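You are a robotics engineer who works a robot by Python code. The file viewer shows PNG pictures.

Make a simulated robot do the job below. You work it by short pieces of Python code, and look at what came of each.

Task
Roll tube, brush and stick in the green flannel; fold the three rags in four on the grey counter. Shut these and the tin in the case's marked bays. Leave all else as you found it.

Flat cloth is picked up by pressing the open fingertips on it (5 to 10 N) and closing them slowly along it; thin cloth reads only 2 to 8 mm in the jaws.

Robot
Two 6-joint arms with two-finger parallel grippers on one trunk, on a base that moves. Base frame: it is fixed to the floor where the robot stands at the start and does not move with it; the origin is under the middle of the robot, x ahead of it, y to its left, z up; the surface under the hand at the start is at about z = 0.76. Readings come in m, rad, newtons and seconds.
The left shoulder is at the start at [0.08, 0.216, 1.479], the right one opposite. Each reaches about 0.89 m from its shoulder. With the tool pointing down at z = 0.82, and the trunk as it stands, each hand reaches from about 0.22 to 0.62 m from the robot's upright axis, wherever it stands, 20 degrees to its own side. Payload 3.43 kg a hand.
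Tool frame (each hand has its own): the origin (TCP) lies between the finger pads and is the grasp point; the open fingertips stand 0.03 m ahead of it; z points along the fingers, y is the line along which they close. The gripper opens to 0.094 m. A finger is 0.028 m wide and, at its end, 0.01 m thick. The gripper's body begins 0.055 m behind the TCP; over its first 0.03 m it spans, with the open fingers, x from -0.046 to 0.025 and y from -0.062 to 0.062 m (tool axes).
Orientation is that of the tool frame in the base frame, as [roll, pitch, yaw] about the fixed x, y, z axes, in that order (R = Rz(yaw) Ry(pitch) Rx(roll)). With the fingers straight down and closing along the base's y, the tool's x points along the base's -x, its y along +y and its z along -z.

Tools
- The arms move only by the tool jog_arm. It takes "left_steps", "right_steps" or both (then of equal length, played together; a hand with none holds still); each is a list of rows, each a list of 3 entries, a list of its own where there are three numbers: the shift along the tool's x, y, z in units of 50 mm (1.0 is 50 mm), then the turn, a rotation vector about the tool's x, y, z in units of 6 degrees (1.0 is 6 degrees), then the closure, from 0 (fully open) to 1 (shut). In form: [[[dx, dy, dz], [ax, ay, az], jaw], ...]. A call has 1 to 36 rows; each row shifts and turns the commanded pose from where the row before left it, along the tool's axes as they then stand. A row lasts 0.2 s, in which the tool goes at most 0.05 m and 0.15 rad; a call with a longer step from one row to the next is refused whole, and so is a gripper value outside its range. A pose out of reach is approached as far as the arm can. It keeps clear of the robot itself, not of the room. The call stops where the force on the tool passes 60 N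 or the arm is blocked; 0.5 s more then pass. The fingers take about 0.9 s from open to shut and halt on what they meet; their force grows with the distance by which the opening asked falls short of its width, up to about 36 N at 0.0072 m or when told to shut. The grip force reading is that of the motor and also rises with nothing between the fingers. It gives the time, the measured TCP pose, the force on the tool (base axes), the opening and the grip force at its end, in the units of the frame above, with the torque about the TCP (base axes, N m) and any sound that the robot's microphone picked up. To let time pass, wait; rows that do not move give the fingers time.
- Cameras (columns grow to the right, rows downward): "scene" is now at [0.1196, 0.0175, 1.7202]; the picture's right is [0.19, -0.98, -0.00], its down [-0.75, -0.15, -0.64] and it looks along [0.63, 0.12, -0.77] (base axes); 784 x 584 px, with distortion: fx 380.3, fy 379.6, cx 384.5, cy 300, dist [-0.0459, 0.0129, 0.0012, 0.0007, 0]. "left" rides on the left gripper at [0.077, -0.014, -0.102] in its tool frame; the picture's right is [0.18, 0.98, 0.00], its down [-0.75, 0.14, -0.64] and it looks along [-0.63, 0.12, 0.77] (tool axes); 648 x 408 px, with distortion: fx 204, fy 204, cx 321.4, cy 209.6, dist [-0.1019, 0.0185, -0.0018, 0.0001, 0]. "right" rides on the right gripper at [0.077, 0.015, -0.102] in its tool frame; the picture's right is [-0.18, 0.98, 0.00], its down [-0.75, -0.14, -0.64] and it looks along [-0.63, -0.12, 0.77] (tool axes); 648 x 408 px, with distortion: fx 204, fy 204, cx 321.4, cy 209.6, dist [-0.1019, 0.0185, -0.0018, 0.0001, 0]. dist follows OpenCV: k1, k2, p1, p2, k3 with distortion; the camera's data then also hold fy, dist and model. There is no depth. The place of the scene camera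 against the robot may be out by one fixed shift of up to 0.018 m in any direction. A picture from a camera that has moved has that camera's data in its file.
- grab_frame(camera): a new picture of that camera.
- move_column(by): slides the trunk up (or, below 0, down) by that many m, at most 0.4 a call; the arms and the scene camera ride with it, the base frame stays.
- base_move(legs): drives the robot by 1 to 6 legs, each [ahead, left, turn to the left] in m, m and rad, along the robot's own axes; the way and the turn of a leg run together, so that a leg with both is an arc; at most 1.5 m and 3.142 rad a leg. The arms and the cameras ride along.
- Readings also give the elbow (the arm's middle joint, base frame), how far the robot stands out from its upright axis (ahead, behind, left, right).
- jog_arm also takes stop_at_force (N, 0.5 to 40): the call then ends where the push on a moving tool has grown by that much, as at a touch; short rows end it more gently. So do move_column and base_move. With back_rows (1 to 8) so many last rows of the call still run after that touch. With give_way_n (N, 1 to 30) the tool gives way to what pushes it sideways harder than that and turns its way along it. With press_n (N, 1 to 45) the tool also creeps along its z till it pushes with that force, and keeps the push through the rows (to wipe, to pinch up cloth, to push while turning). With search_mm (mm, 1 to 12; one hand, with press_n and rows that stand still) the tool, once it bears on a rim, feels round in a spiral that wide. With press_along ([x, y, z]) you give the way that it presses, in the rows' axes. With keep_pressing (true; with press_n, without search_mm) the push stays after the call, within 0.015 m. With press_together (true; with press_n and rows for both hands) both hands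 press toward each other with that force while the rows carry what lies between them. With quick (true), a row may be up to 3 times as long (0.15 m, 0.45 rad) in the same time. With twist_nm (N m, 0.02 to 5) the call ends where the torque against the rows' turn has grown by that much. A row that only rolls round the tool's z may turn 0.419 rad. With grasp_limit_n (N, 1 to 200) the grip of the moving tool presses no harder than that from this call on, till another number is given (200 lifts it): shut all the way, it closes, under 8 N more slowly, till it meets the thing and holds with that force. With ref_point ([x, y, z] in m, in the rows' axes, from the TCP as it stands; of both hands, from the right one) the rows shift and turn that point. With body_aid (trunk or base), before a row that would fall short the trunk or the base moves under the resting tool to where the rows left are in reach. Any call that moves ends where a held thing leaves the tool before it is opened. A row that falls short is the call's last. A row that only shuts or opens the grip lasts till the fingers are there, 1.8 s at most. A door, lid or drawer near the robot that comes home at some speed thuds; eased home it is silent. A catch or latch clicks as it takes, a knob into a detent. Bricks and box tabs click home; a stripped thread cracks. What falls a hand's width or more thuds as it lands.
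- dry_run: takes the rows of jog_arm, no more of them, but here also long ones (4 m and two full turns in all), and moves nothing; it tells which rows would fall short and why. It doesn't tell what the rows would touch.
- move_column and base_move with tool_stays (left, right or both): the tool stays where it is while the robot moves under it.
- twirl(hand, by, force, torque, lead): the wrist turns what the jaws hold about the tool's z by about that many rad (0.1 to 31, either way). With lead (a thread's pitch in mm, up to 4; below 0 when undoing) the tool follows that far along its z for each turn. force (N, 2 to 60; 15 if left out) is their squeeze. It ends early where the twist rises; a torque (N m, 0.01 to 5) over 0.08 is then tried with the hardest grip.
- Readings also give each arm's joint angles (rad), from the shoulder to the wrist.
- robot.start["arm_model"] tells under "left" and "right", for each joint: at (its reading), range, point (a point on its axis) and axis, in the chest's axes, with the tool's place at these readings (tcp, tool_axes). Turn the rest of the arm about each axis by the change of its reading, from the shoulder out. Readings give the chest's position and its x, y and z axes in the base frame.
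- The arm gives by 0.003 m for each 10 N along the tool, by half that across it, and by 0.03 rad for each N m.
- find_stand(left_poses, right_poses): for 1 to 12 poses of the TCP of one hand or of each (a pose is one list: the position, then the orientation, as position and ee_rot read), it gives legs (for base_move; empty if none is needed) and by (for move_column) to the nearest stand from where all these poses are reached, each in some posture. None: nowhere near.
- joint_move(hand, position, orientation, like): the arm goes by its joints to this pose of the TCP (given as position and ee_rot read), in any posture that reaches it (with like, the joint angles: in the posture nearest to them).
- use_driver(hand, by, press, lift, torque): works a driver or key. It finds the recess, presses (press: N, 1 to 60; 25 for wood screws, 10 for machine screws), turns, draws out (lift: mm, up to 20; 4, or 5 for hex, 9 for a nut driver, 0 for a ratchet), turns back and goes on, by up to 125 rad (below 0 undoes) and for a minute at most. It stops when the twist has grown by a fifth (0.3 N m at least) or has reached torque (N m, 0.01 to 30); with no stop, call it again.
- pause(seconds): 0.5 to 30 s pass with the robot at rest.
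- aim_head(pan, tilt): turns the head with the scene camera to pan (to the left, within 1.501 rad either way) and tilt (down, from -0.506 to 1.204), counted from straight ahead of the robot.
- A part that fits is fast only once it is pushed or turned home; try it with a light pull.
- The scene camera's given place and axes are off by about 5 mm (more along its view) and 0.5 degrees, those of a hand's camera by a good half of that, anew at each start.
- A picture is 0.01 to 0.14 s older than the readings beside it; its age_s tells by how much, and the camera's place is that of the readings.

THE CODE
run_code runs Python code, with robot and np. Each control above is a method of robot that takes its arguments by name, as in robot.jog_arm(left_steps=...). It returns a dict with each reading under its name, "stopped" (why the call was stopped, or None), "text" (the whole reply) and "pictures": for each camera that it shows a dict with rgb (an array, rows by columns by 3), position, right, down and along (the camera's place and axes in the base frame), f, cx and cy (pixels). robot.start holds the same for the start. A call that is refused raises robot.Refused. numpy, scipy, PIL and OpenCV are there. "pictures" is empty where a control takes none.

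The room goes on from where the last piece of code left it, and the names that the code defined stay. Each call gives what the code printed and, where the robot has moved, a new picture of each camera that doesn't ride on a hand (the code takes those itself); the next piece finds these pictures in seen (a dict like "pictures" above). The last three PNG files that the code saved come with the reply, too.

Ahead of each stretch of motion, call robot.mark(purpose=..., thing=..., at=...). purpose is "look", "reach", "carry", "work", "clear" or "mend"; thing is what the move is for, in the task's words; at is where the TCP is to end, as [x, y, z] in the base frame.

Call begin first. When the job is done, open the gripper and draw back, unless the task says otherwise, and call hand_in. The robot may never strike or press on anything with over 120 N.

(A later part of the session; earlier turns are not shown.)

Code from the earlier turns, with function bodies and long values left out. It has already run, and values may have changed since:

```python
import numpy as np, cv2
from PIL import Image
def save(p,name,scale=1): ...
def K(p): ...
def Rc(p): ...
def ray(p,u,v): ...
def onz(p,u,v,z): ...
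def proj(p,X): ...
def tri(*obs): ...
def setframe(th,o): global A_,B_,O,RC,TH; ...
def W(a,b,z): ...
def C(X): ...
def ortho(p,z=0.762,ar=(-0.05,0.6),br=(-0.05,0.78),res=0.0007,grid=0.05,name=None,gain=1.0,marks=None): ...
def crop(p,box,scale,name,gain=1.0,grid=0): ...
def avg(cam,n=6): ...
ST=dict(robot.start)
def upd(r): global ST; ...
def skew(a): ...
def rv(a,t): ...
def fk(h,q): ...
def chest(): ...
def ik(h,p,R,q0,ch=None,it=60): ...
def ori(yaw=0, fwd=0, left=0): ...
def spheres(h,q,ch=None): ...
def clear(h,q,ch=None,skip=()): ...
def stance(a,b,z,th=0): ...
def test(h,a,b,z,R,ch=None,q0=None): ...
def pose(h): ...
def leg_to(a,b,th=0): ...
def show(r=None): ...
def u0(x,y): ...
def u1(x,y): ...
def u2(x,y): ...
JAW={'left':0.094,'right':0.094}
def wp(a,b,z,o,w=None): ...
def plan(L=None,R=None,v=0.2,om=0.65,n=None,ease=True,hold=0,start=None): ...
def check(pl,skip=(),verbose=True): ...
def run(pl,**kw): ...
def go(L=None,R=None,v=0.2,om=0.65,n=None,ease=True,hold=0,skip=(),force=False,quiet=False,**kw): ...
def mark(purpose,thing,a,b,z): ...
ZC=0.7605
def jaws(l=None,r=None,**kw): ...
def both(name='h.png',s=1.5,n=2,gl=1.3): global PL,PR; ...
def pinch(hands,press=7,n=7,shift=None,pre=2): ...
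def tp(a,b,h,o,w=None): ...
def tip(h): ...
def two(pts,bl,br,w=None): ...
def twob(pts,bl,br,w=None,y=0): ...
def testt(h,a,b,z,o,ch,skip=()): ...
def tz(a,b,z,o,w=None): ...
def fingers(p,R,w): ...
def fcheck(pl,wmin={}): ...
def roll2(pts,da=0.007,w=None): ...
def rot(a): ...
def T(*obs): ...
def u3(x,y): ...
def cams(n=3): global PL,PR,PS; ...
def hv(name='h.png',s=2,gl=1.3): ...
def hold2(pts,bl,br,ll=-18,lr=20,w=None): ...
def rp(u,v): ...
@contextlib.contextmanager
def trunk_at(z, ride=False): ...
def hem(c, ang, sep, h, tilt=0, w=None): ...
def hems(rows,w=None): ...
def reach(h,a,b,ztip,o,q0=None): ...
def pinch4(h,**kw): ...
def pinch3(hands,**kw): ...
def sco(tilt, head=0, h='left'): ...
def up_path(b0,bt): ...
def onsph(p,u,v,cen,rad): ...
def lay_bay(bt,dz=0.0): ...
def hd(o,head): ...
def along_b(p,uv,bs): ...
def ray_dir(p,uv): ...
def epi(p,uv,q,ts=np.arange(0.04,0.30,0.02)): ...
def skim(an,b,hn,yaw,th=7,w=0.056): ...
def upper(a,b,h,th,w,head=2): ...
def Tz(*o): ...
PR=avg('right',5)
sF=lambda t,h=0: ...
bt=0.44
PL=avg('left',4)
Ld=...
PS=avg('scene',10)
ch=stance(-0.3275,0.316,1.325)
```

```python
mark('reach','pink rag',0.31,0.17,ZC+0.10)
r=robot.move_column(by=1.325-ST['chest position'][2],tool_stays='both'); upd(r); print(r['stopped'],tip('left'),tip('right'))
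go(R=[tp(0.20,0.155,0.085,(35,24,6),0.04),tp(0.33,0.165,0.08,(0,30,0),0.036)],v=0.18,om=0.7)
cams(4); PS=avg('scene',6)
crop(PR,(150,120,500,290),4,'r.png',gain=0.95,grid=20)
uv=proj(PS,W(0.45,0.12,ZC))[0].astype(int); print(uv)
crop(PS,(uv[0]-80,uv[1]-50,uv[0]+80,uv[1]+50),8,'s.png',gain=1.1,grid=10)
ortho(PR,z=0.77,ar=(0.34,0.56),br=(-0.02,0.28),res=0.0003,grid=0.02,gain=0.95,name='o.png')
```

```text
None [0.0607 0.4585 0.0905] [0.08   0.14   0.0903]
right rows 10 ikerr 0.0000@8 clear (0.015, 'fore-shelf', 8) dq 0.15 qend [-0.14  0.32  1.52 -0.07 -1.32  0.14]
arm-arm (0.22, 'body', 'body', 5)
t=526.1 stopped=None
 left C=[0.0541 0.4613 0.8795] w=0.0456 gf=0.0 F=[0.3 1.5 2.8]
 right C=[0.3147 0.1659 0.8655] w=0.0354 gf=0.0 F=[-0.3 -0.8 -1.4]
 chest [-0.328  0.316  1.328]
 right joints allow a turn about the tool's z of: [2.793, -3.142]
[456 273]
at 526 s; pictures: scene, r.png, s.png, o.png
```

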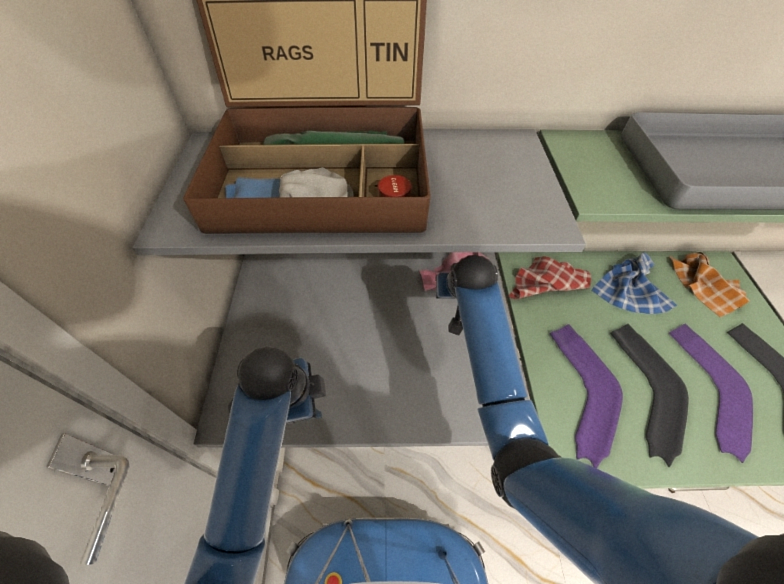

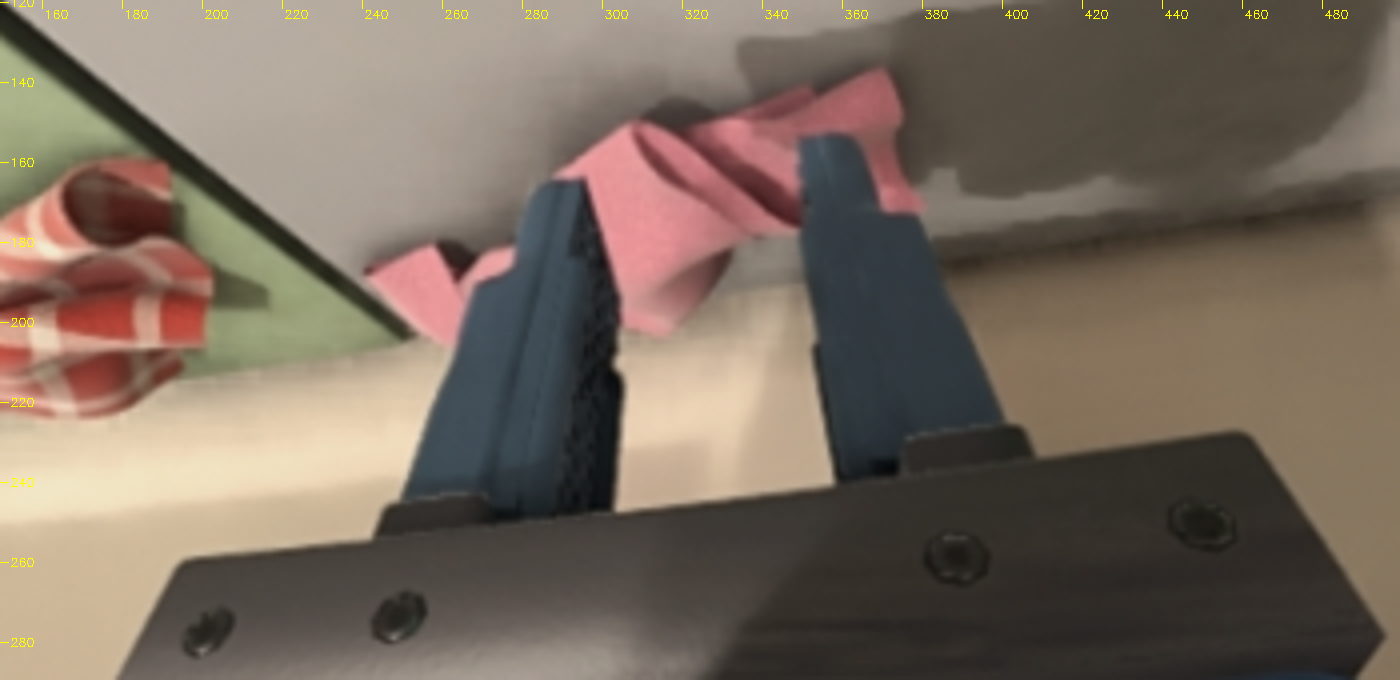

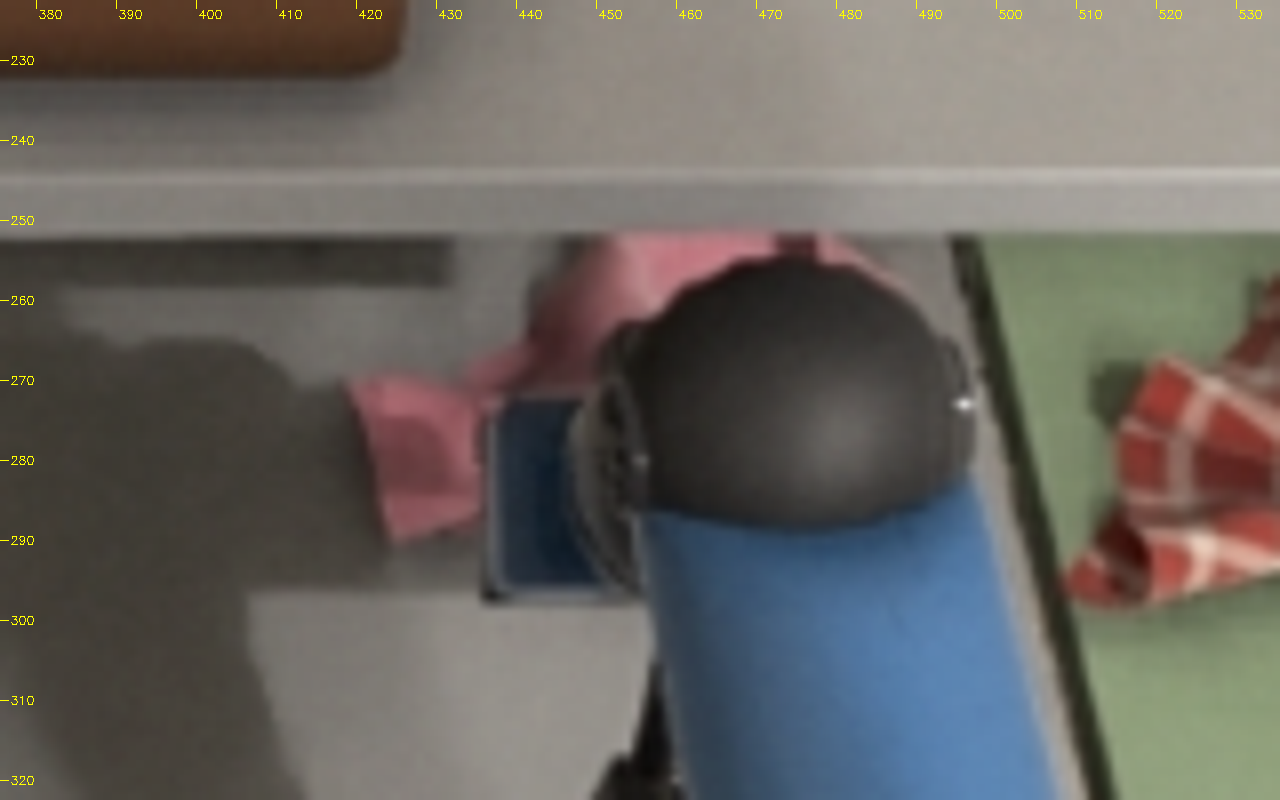

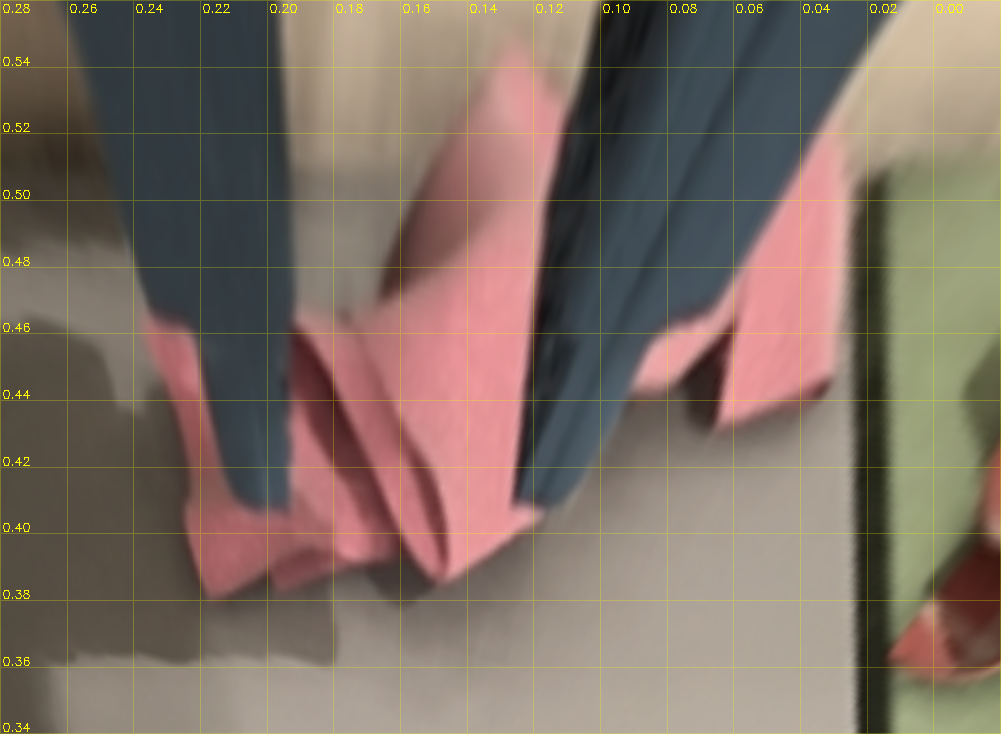

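```python
print(T((PR,370,137),(PS,424,290)))
print(T((PR,379,163),(PS,419,270)))
PR=avg('right',8)
crop(PR,(300,125,390,190),13,'r.png',gain=1.1,grid=10)
crop(PR,(230,165,300,215),13,'r2.png',gain=1.0,grid=10)
Image.fromarray(PL['rgb']).resize((1296,816),Image.BICUBIC).save('l.png')
```

```text
(array([0.383, 0.216, 0.01 ]), [0.0022, 0.0022])
(array([0.45 , 0.229, 0.008]), [0.0069, 0.0069])
at 526 s; pictures: r.png, r2.png, l.png
```

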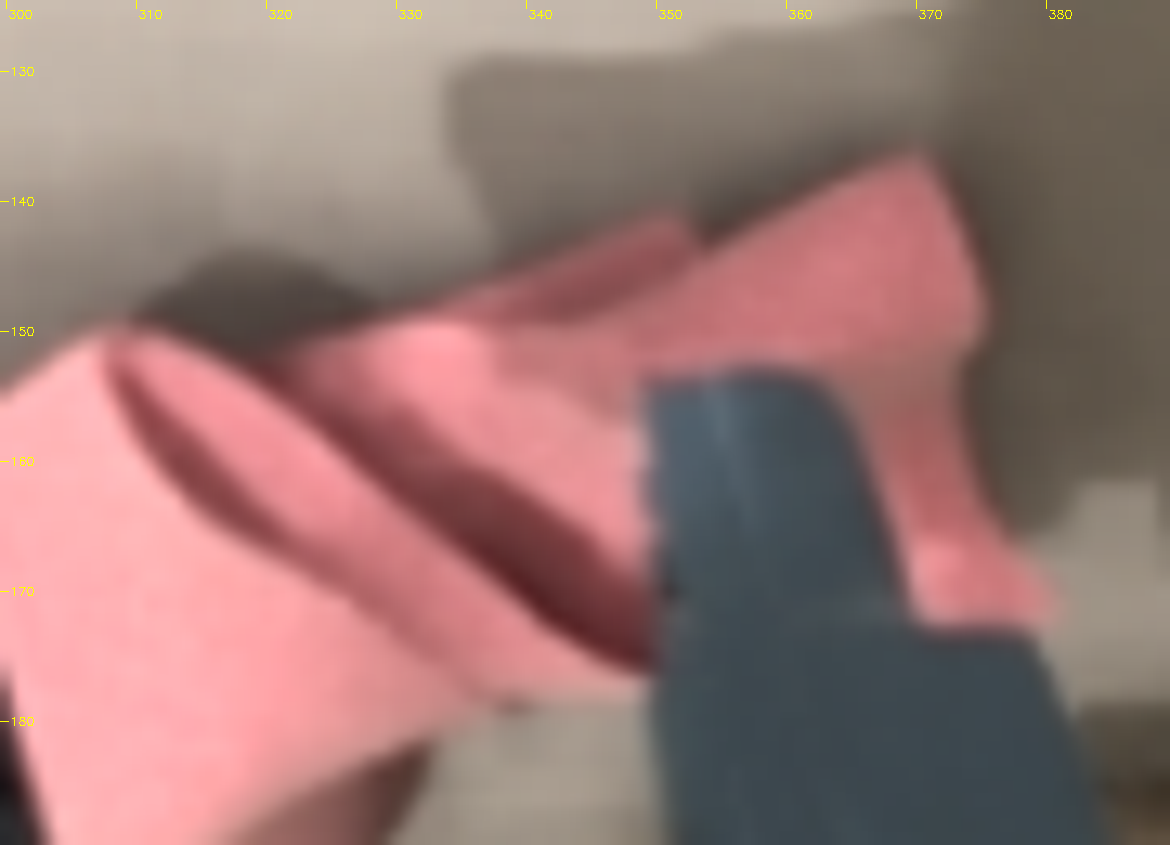

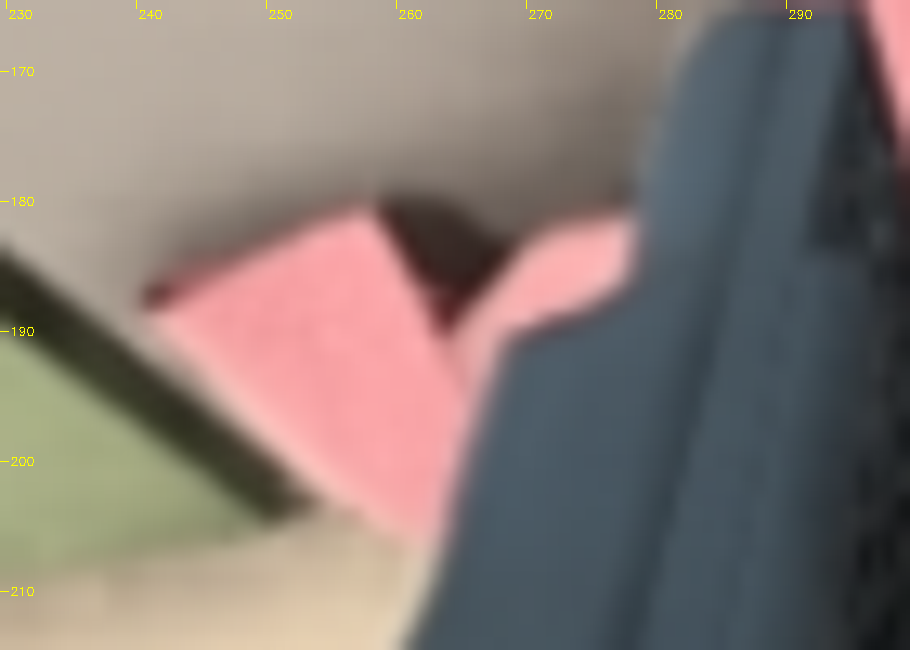

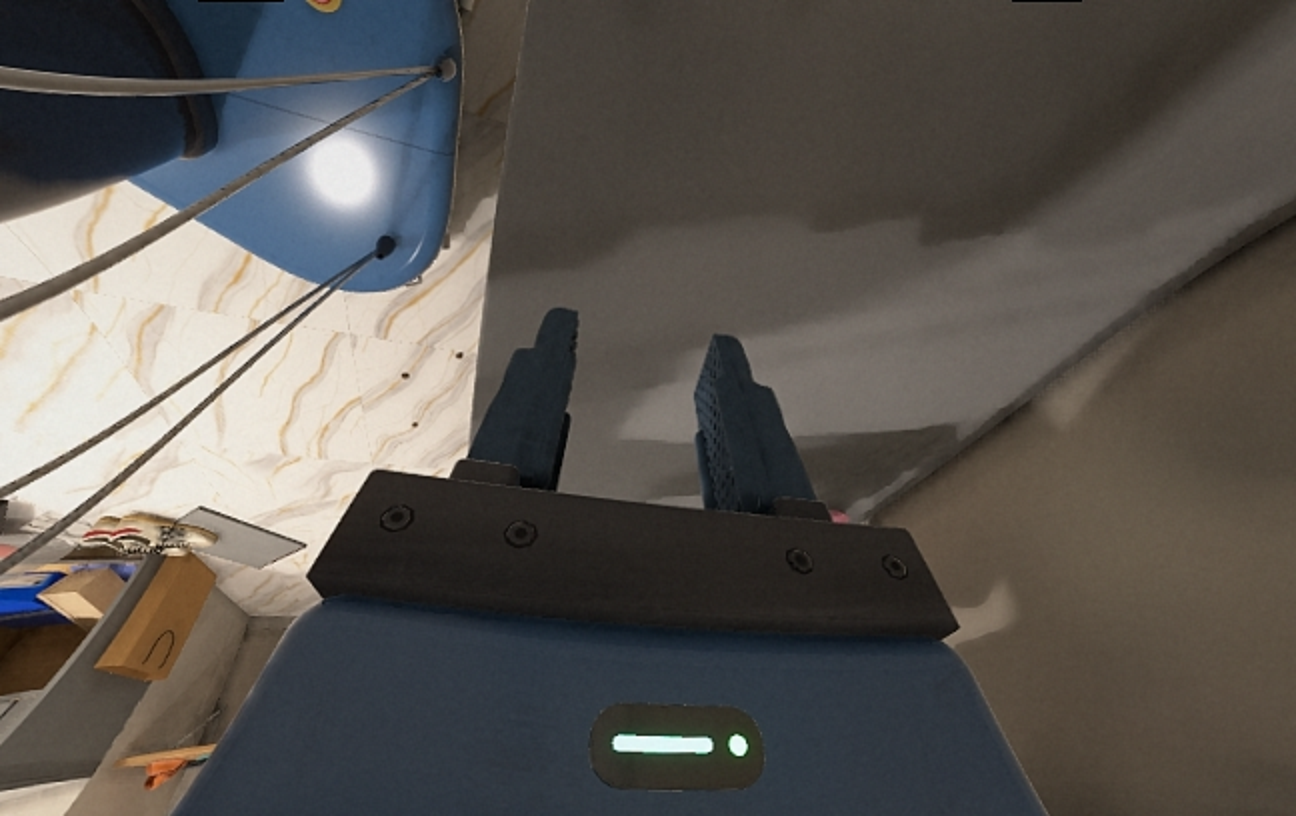

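```python
o20=(0,21,0)
mark('reach','pink rag',0.399,0.216,ZC+0.034)
go(R=[tp(0.385,0.205,0.045,(0,25,0),0.01),tp(0.409,0.216,0.018,o20,0.0),tp(0.410,0.216,0.0075,o20,0.0)],v=0.12)
cams(3)
crop(PR,(240,110,400,250),7,'r.png',gain=1.1,grid=10)
```

```text
right rows 7 ikerr 0.0000@7 clear (0.017, 'fore-shelf', 0) dq 0.25 qend [-0.2   0.8   0.51 -0.09 -0.96  0.23]
arm-arm (0.218, 'fore', 'upper', 7)
t=528.1 stopped=None
 left C=[0.0543 0.4613 0.8796] w=0.0456 gf=0.2 F=[0.  1.1 1.3]
 right C=[0.3994 0.2165 0.7967] w=0.0000 gf=27.6 F=[-1.3  0.6 -2.1]
 chest [-0.328  0.316  1.325]
 right joints allow a turn about the tool's z of: [2.793, -3.142]
at 528 s; pictures: scene, r.png
```

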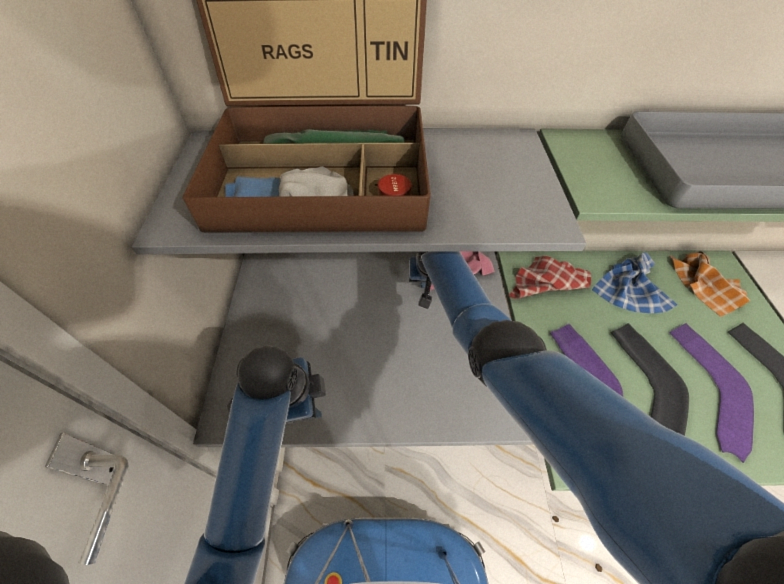

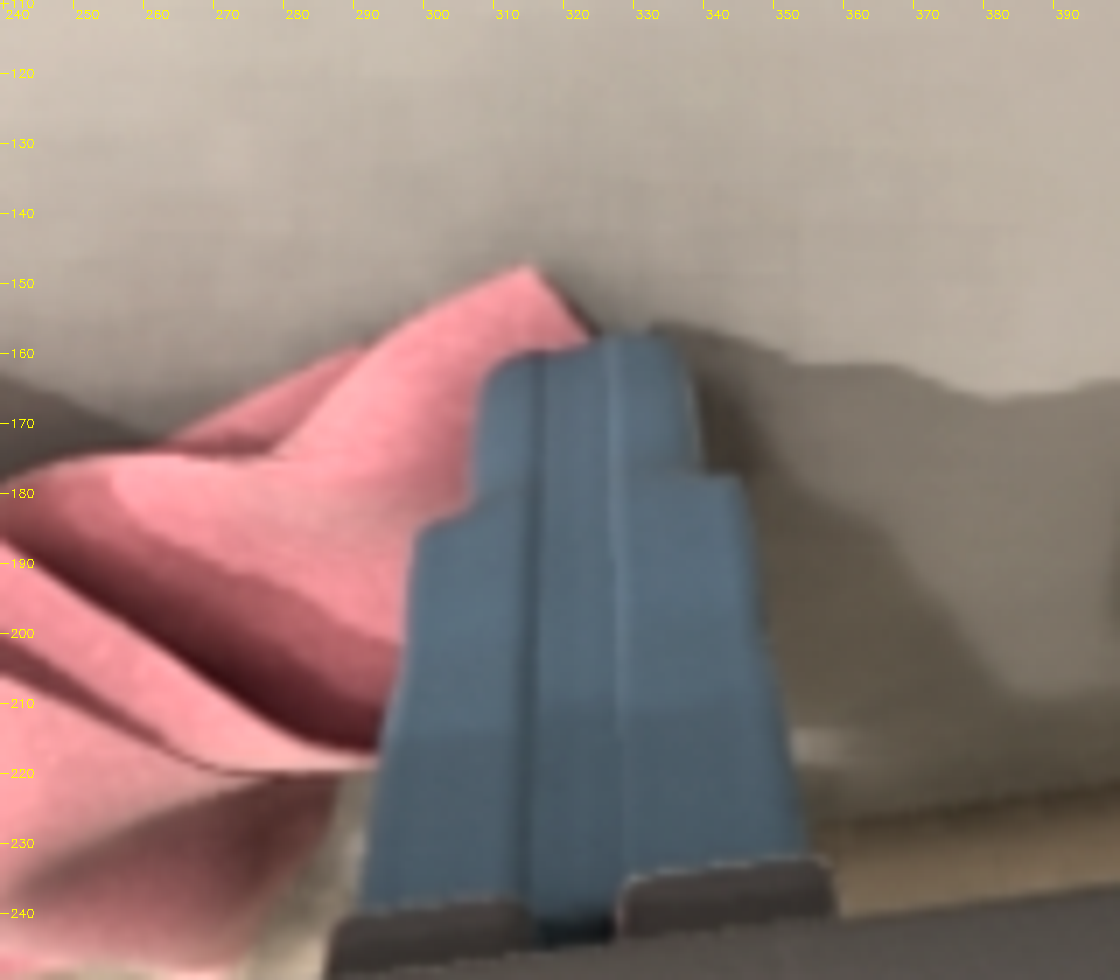

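```python
go(R=[tp(0.411,0.213,0.0065,o20)],n=2,ease=False,quiet=True)
mark('carry','pink rag',0.105,0.24,ZC+0.034)
Rr=pose('right')[1]; down=(Rr.T@np.array([0,0,-1.0])).tolist()
hh=tip('right')[2]
pl=plan(R=[tp(0.385,0.235,hh,o20),tp(0.32,0.258,hh,o20),tp(0.22,0.256,hh,o20),tp(0.115,0.24,hh,o20)],v=0.12)
print(check(pl,skip=('counter',)))
z3=[0,0,0]
rows=[[z3,z3,1.0]]*2+pl['right']['rows']
r=robot.jog_arm(right_steps=rows,press_n=5,press_along=down); upd(r); show(r); JAW['right']=0.0
print(tip('right'))
cams(4); crop(PR,(150,100,510,280),3.5,'r.png',gain=1.0,grid=20)
ortho(PS,z=0.77,ar=(0.04,0.40),br=(0.05,0.45),res=0.0004,name='o.png',gain=1.2,grid=0.02)
```

```text
right rows 14 ikerr 0.0000@3 clear (0.019, 'fore-shelf', 0) dq 0.16 qend [-0.46 -0.12  1.89 -0.16 -1.44  0.46]
arm-arm (0.13, 'body', 'body', 13)
True
t=532.5 stopped=None
 left C=[0.0537 0.4614 0.8796] w=0.0456 gf=0.1 F=[-0.2  1.7  1.4]
 right C=[0.1056 0.2397 0.7943] w=0.0000 gf=28.0 F=[2.4 1.1 7.6]
 chest [-0.328  0.317  1.326]
 right joints allow a turn about the tool's z of: [2.443, -3.316]
[0.1165 0.2397 0.0059]
at 533 s; pictures: scene, r.png, o.png
```

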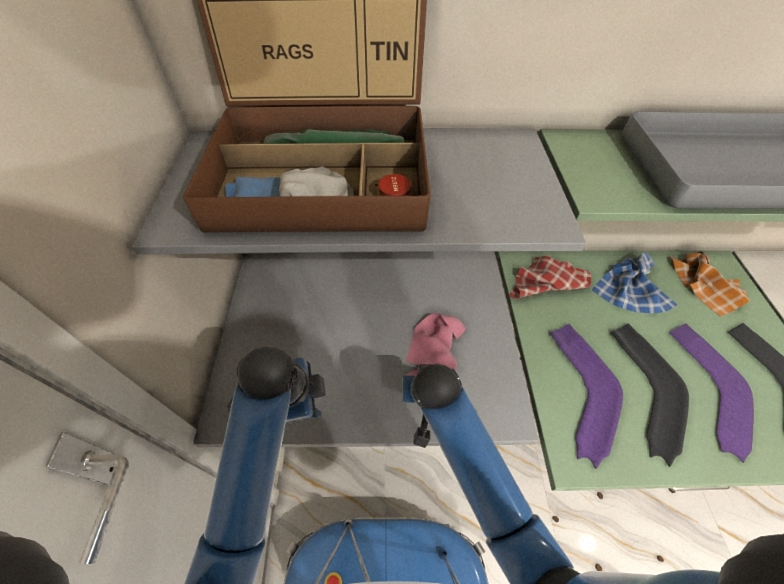

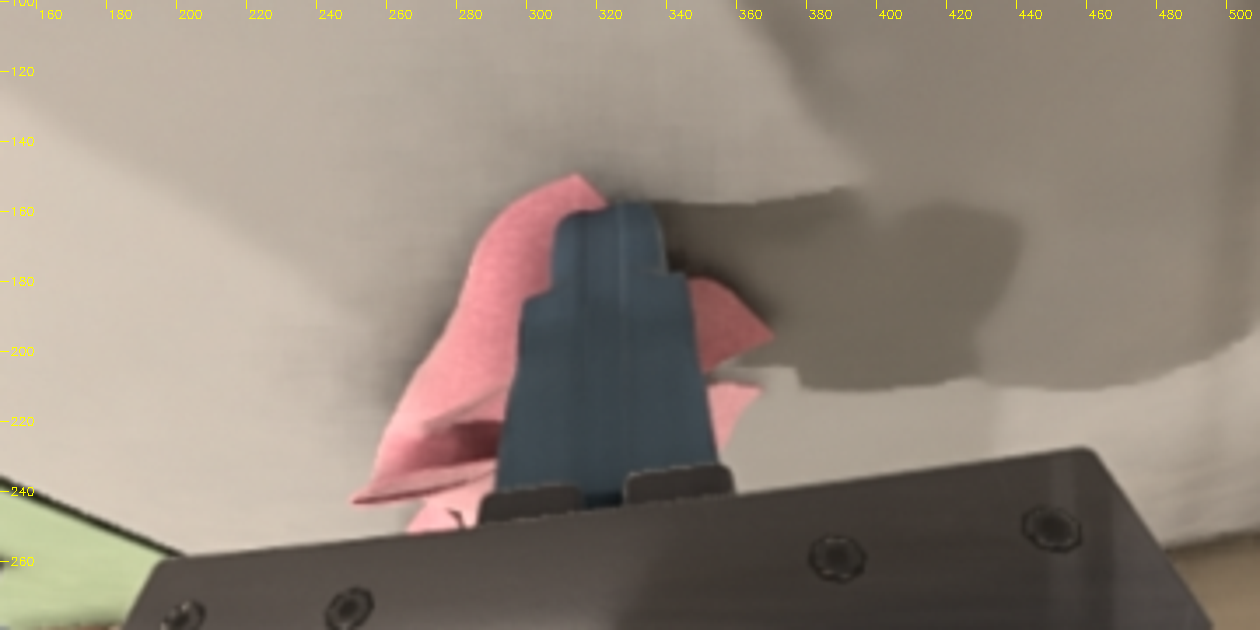

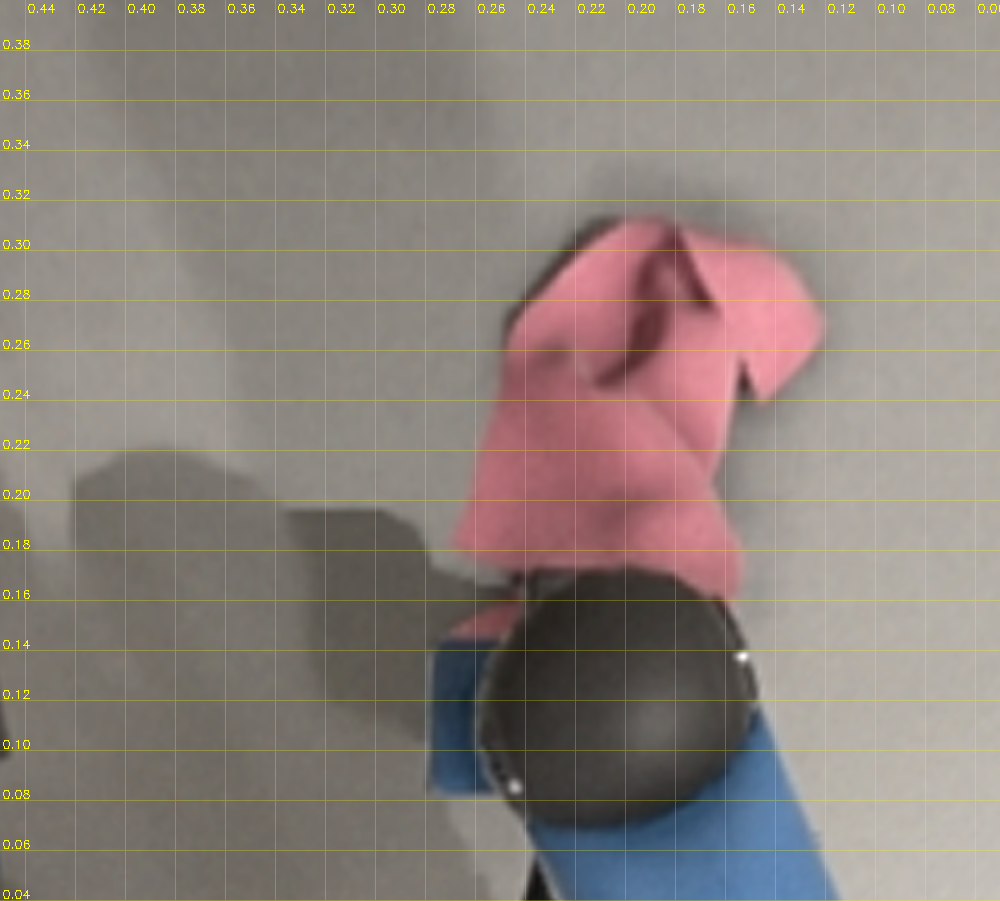

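```python
mark('reach','pink rag',0.11,0.235,ZC+0.03)
go(R=[tp(0.116,0.24,0.025,(0,16,0),0.012),tp(0.118,0.235,0.07,(20,0,0),0.05)],v=0.12,om=0.7)
cams(4); crop(PR,(200,80,440,260),5,'r.png',gain=1.0,grid=20)
ortho(PR,z=0.765,ar=(0.06,0.24),br=(0.12,0.32),res=0.0002,name='o.png',gain=1.0,grid=0.02)
```

```text
right rows 6 ikerr 0.0000@2 clear (0.044, 'fore-shelf', 6) dq 0.14 qend [-0.35  0.13  1.85  0.   -1.99  0.  ]
arm-arm (0.124, 'body', 'body', 2)
t=534.1 stopped=None
 left C=[0.0543 0.4613 0.8794] w=0.0456 gf=0.0 F=[-0.1  1.7  1.4]
 right C=[0.117  0.2346 0.8573] w=0.0504 gf=0.1 F=[-2.2  1.5 -3.5]
 chest [-0.327  0.316  1.325]
 right joints allow a turn about the tool's z of: [2.967, -2.967]
at 534 s; pictures: scene, r.png, o.png
```

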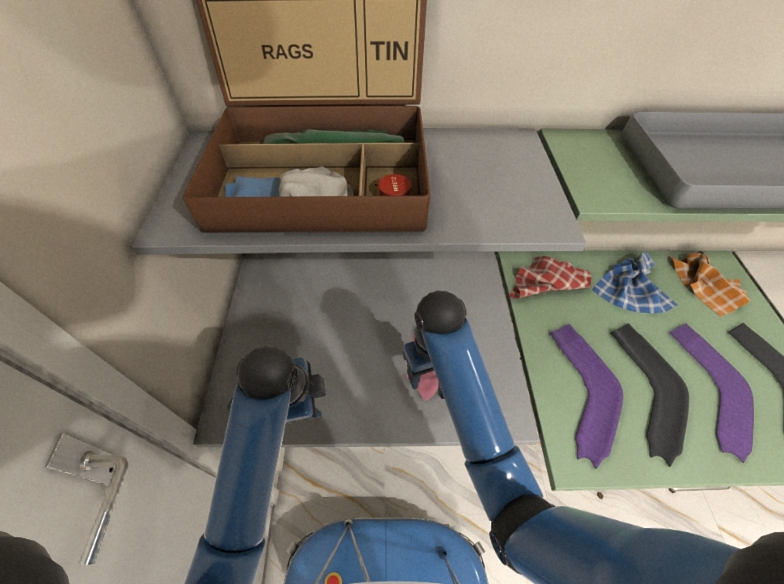

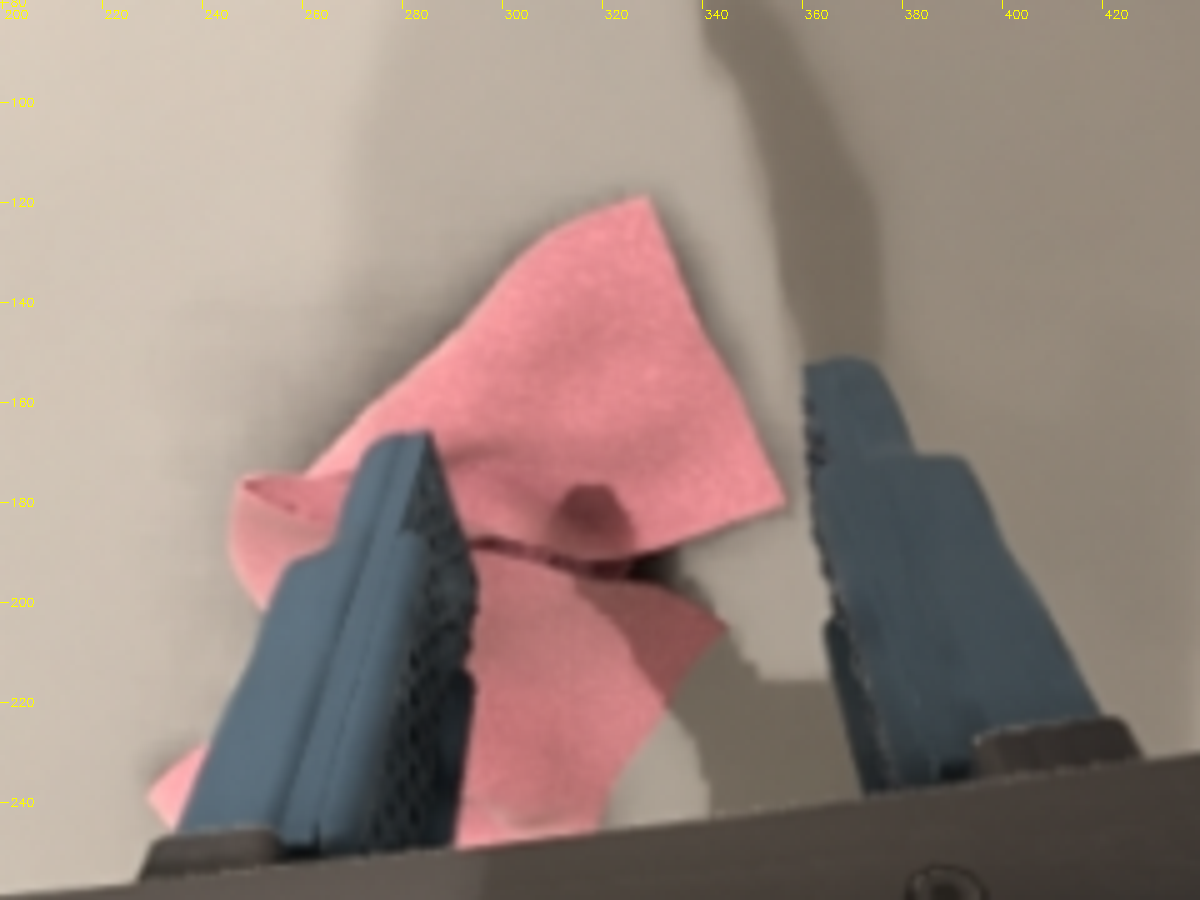

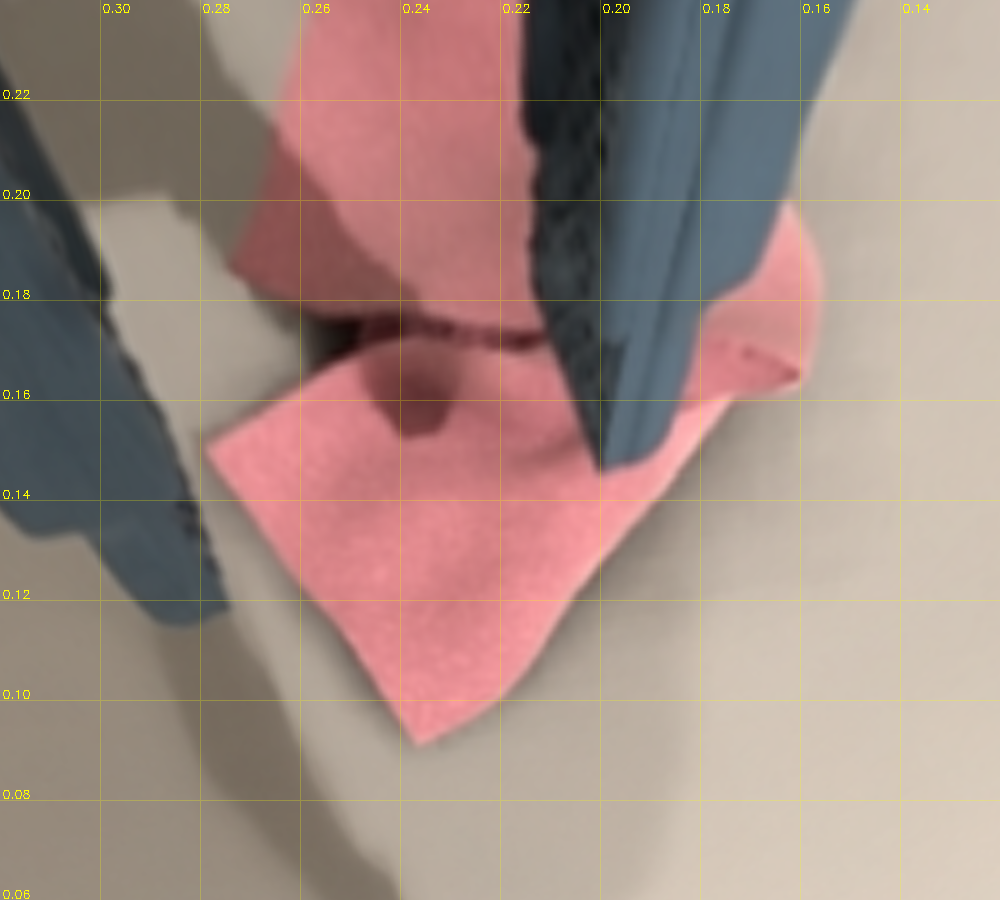

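```python
mark('reach','pink rag',0.09,0.43,ZC+0.11)
go(L=[tp(0.09,0.41,0.085,(-90,4,-42),0.05)],v=0.12,om=0.7)
cams(6)
for X in [(0.091,0.236),(0.15,0.279)]: print(proj(PL,W(X[0],X[1],ZC+0.005)))
crop(PL,(250,110,450,240),6,'l.png',gain=1.5,grid=20)
```

```text
left rows 6 ikerr 0.0000@3 clear (0.058, 'fore-handle', 6) dq 0.16 qend [ 0.1  -0.08  1.95  0.76 -1.79 -1.45]
arm-arm (0.127, 'body', 'body', 0)
t=535.6 stopped=None
 left C=[0.0879 0.431  0.8676] w=0.0486 gf=0.1 F=[-1.8  1.   1.3]
 right C=[0.1169 0.2348 0.8569] w=0.0504 gf=0.1 F=[-1.   0.9 -3.2]
 chest [-0.327  0.316  1.325]
 left joints allow a turn about the tool's z of: [1.571, -4.363]
[[305.33857329 159.2165942 ]]
[[347.93441855 154.24596341]]
at 536 s; pictures: scene, l.png
```

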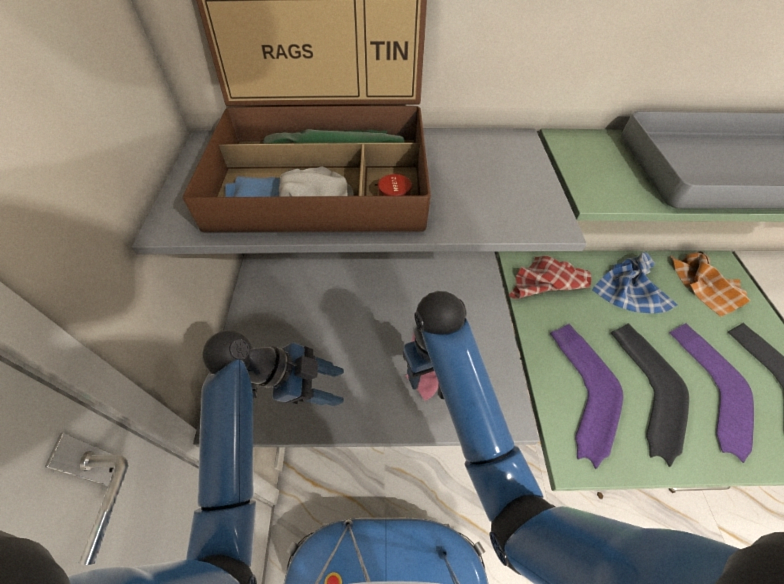

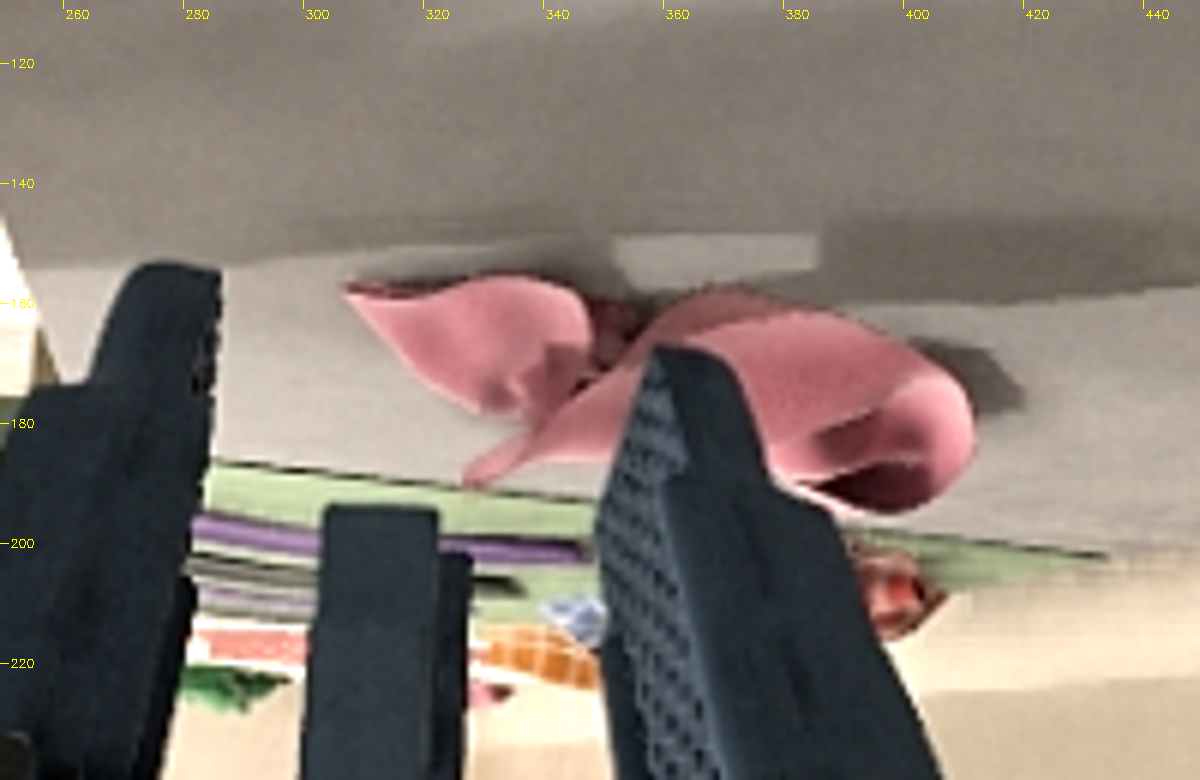

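```python
mark('reach','pink rag',0.235,0.145,ZC+0.05)
go(R=[tp(0.17,0.19,0.075,(10,10,0),0.045),tp(0.228,0.142,0.062,(0,17,0),0.045)],v=0.14,om=0.7)
cams(5); crop(PR,(220,100,440,260),5.5,'r.png',gain=1.0,grid=20)
ortho(PR,z=0.775,ar=(0.17,0.35),br=(0.07,0.27),res=0.0002,name='o.png',gain=1.0,grid=0.02)
crop(PS,(395,290,495,400),9,'s.png',gain=1.1,grid=10)
```

```text
right rows 6 ikerr 0.0000@2 clear (0.023, 'fore-shelf', 5) dq 0.08 qend [-0.1   0.17  1.75 -0.03 -1.62  0.09]
arm-arm (0.135, 'body', 'body', 0)
t=537.3 stopped=None
 left C=[0.0877 0.431  0.8676] w=0.0486 gf=0.0 F=[-1.8  1.   1.2]
 right C=[0.2195 0.1415 0.8512] w=0.0454 gf=0.1 F=[-2.3  0.3 -1.1]
 chest [-0.327  0.316  1.325]
 right joints allow a turn about the tool's z of: [2.793, -2.967]
at 537 s; pictures: scene, r.png, o.png, s.png
```

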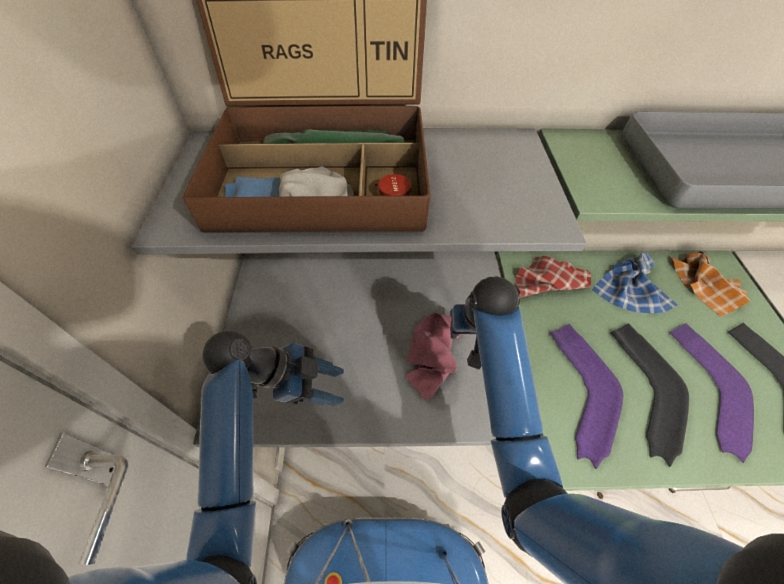

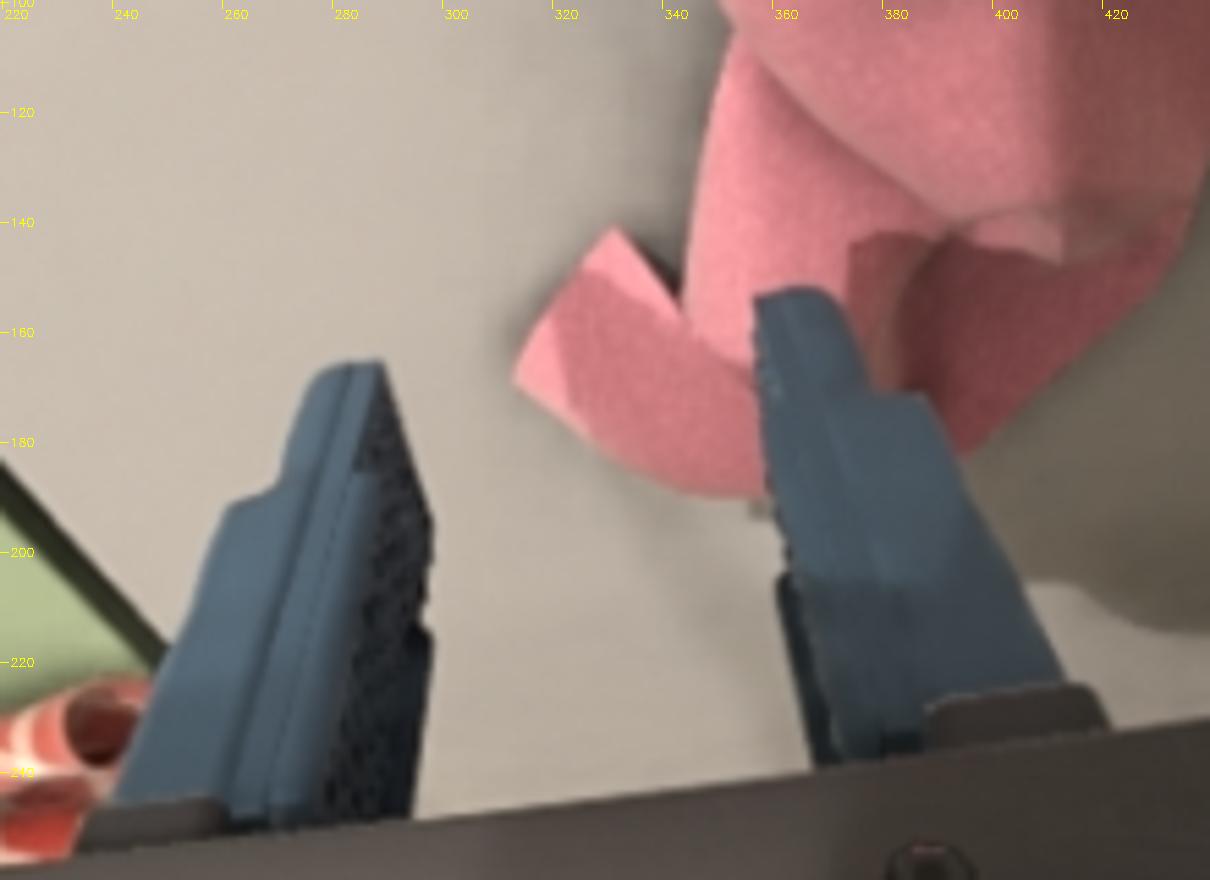

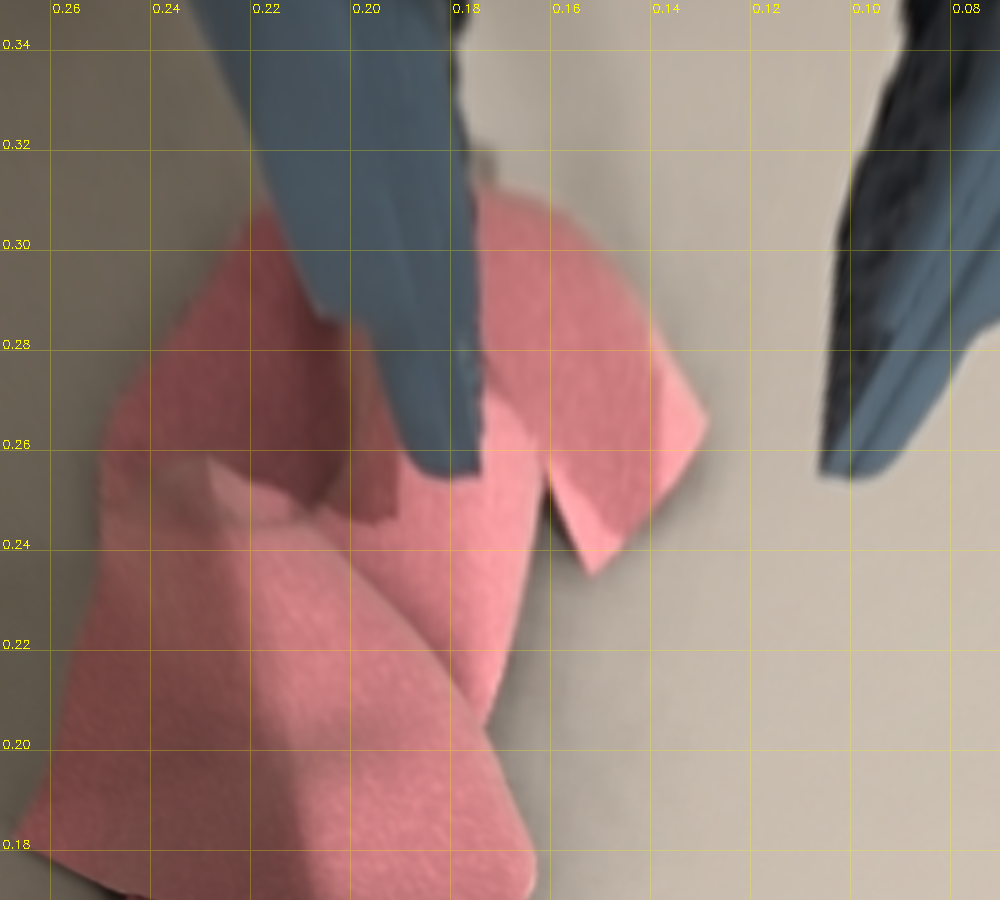

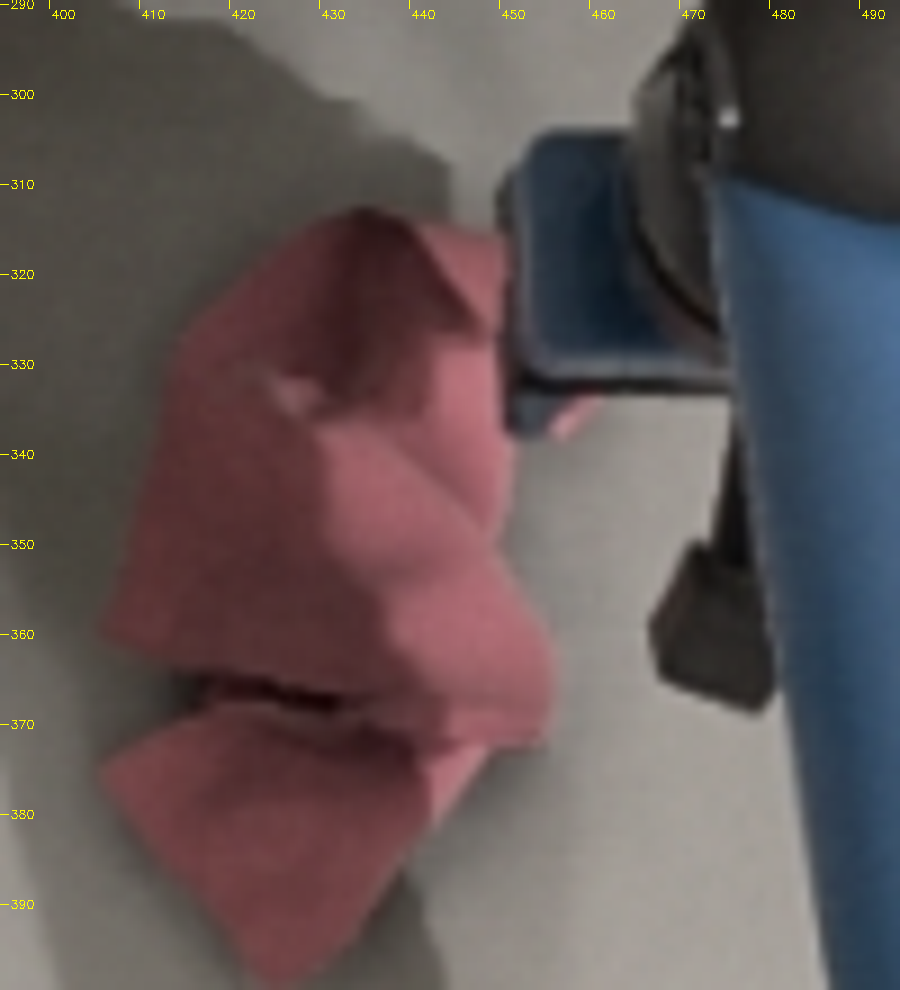

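```python
print(T((PR,331,141),(PS,456,338.5)))
print('fold end',onz(PR,313,168,ZC+0.005).round(3), C(onz(PR,313,168,ZC+0.005)).round(3))
print('meet',T((PR,357,167),(PS,448,326)))
print('front tip2',T((PS,405.5,375.5),(PL,347,164)))
print('front tip3',T((PS,405.5,360),(PL,365,157)))
crop(PL,(300,130,430,210),9,'l.png',gain=1.6,grid=10)
crop(PR,(300,125,370,200),13,'r.png',gain=1.05,grid=10)
```

```text
(array([0.23 , 0.151, 0.023]), [0.0017, 0.0017])
fold end [ 0.652 -0.247  0.766] [0.274 0.127 0.766]
meet (array([0.257, 0.169, 0.033]), [0.003, 0.003])
front tip2 (array([0.147, 0.271, 0.015]), [0.005, 0.005])
front tip3 (array([0.184, 0.268, 0.001]), [0.0026, 0.0026])
at 537 s; pictures: l.png, r.png
```

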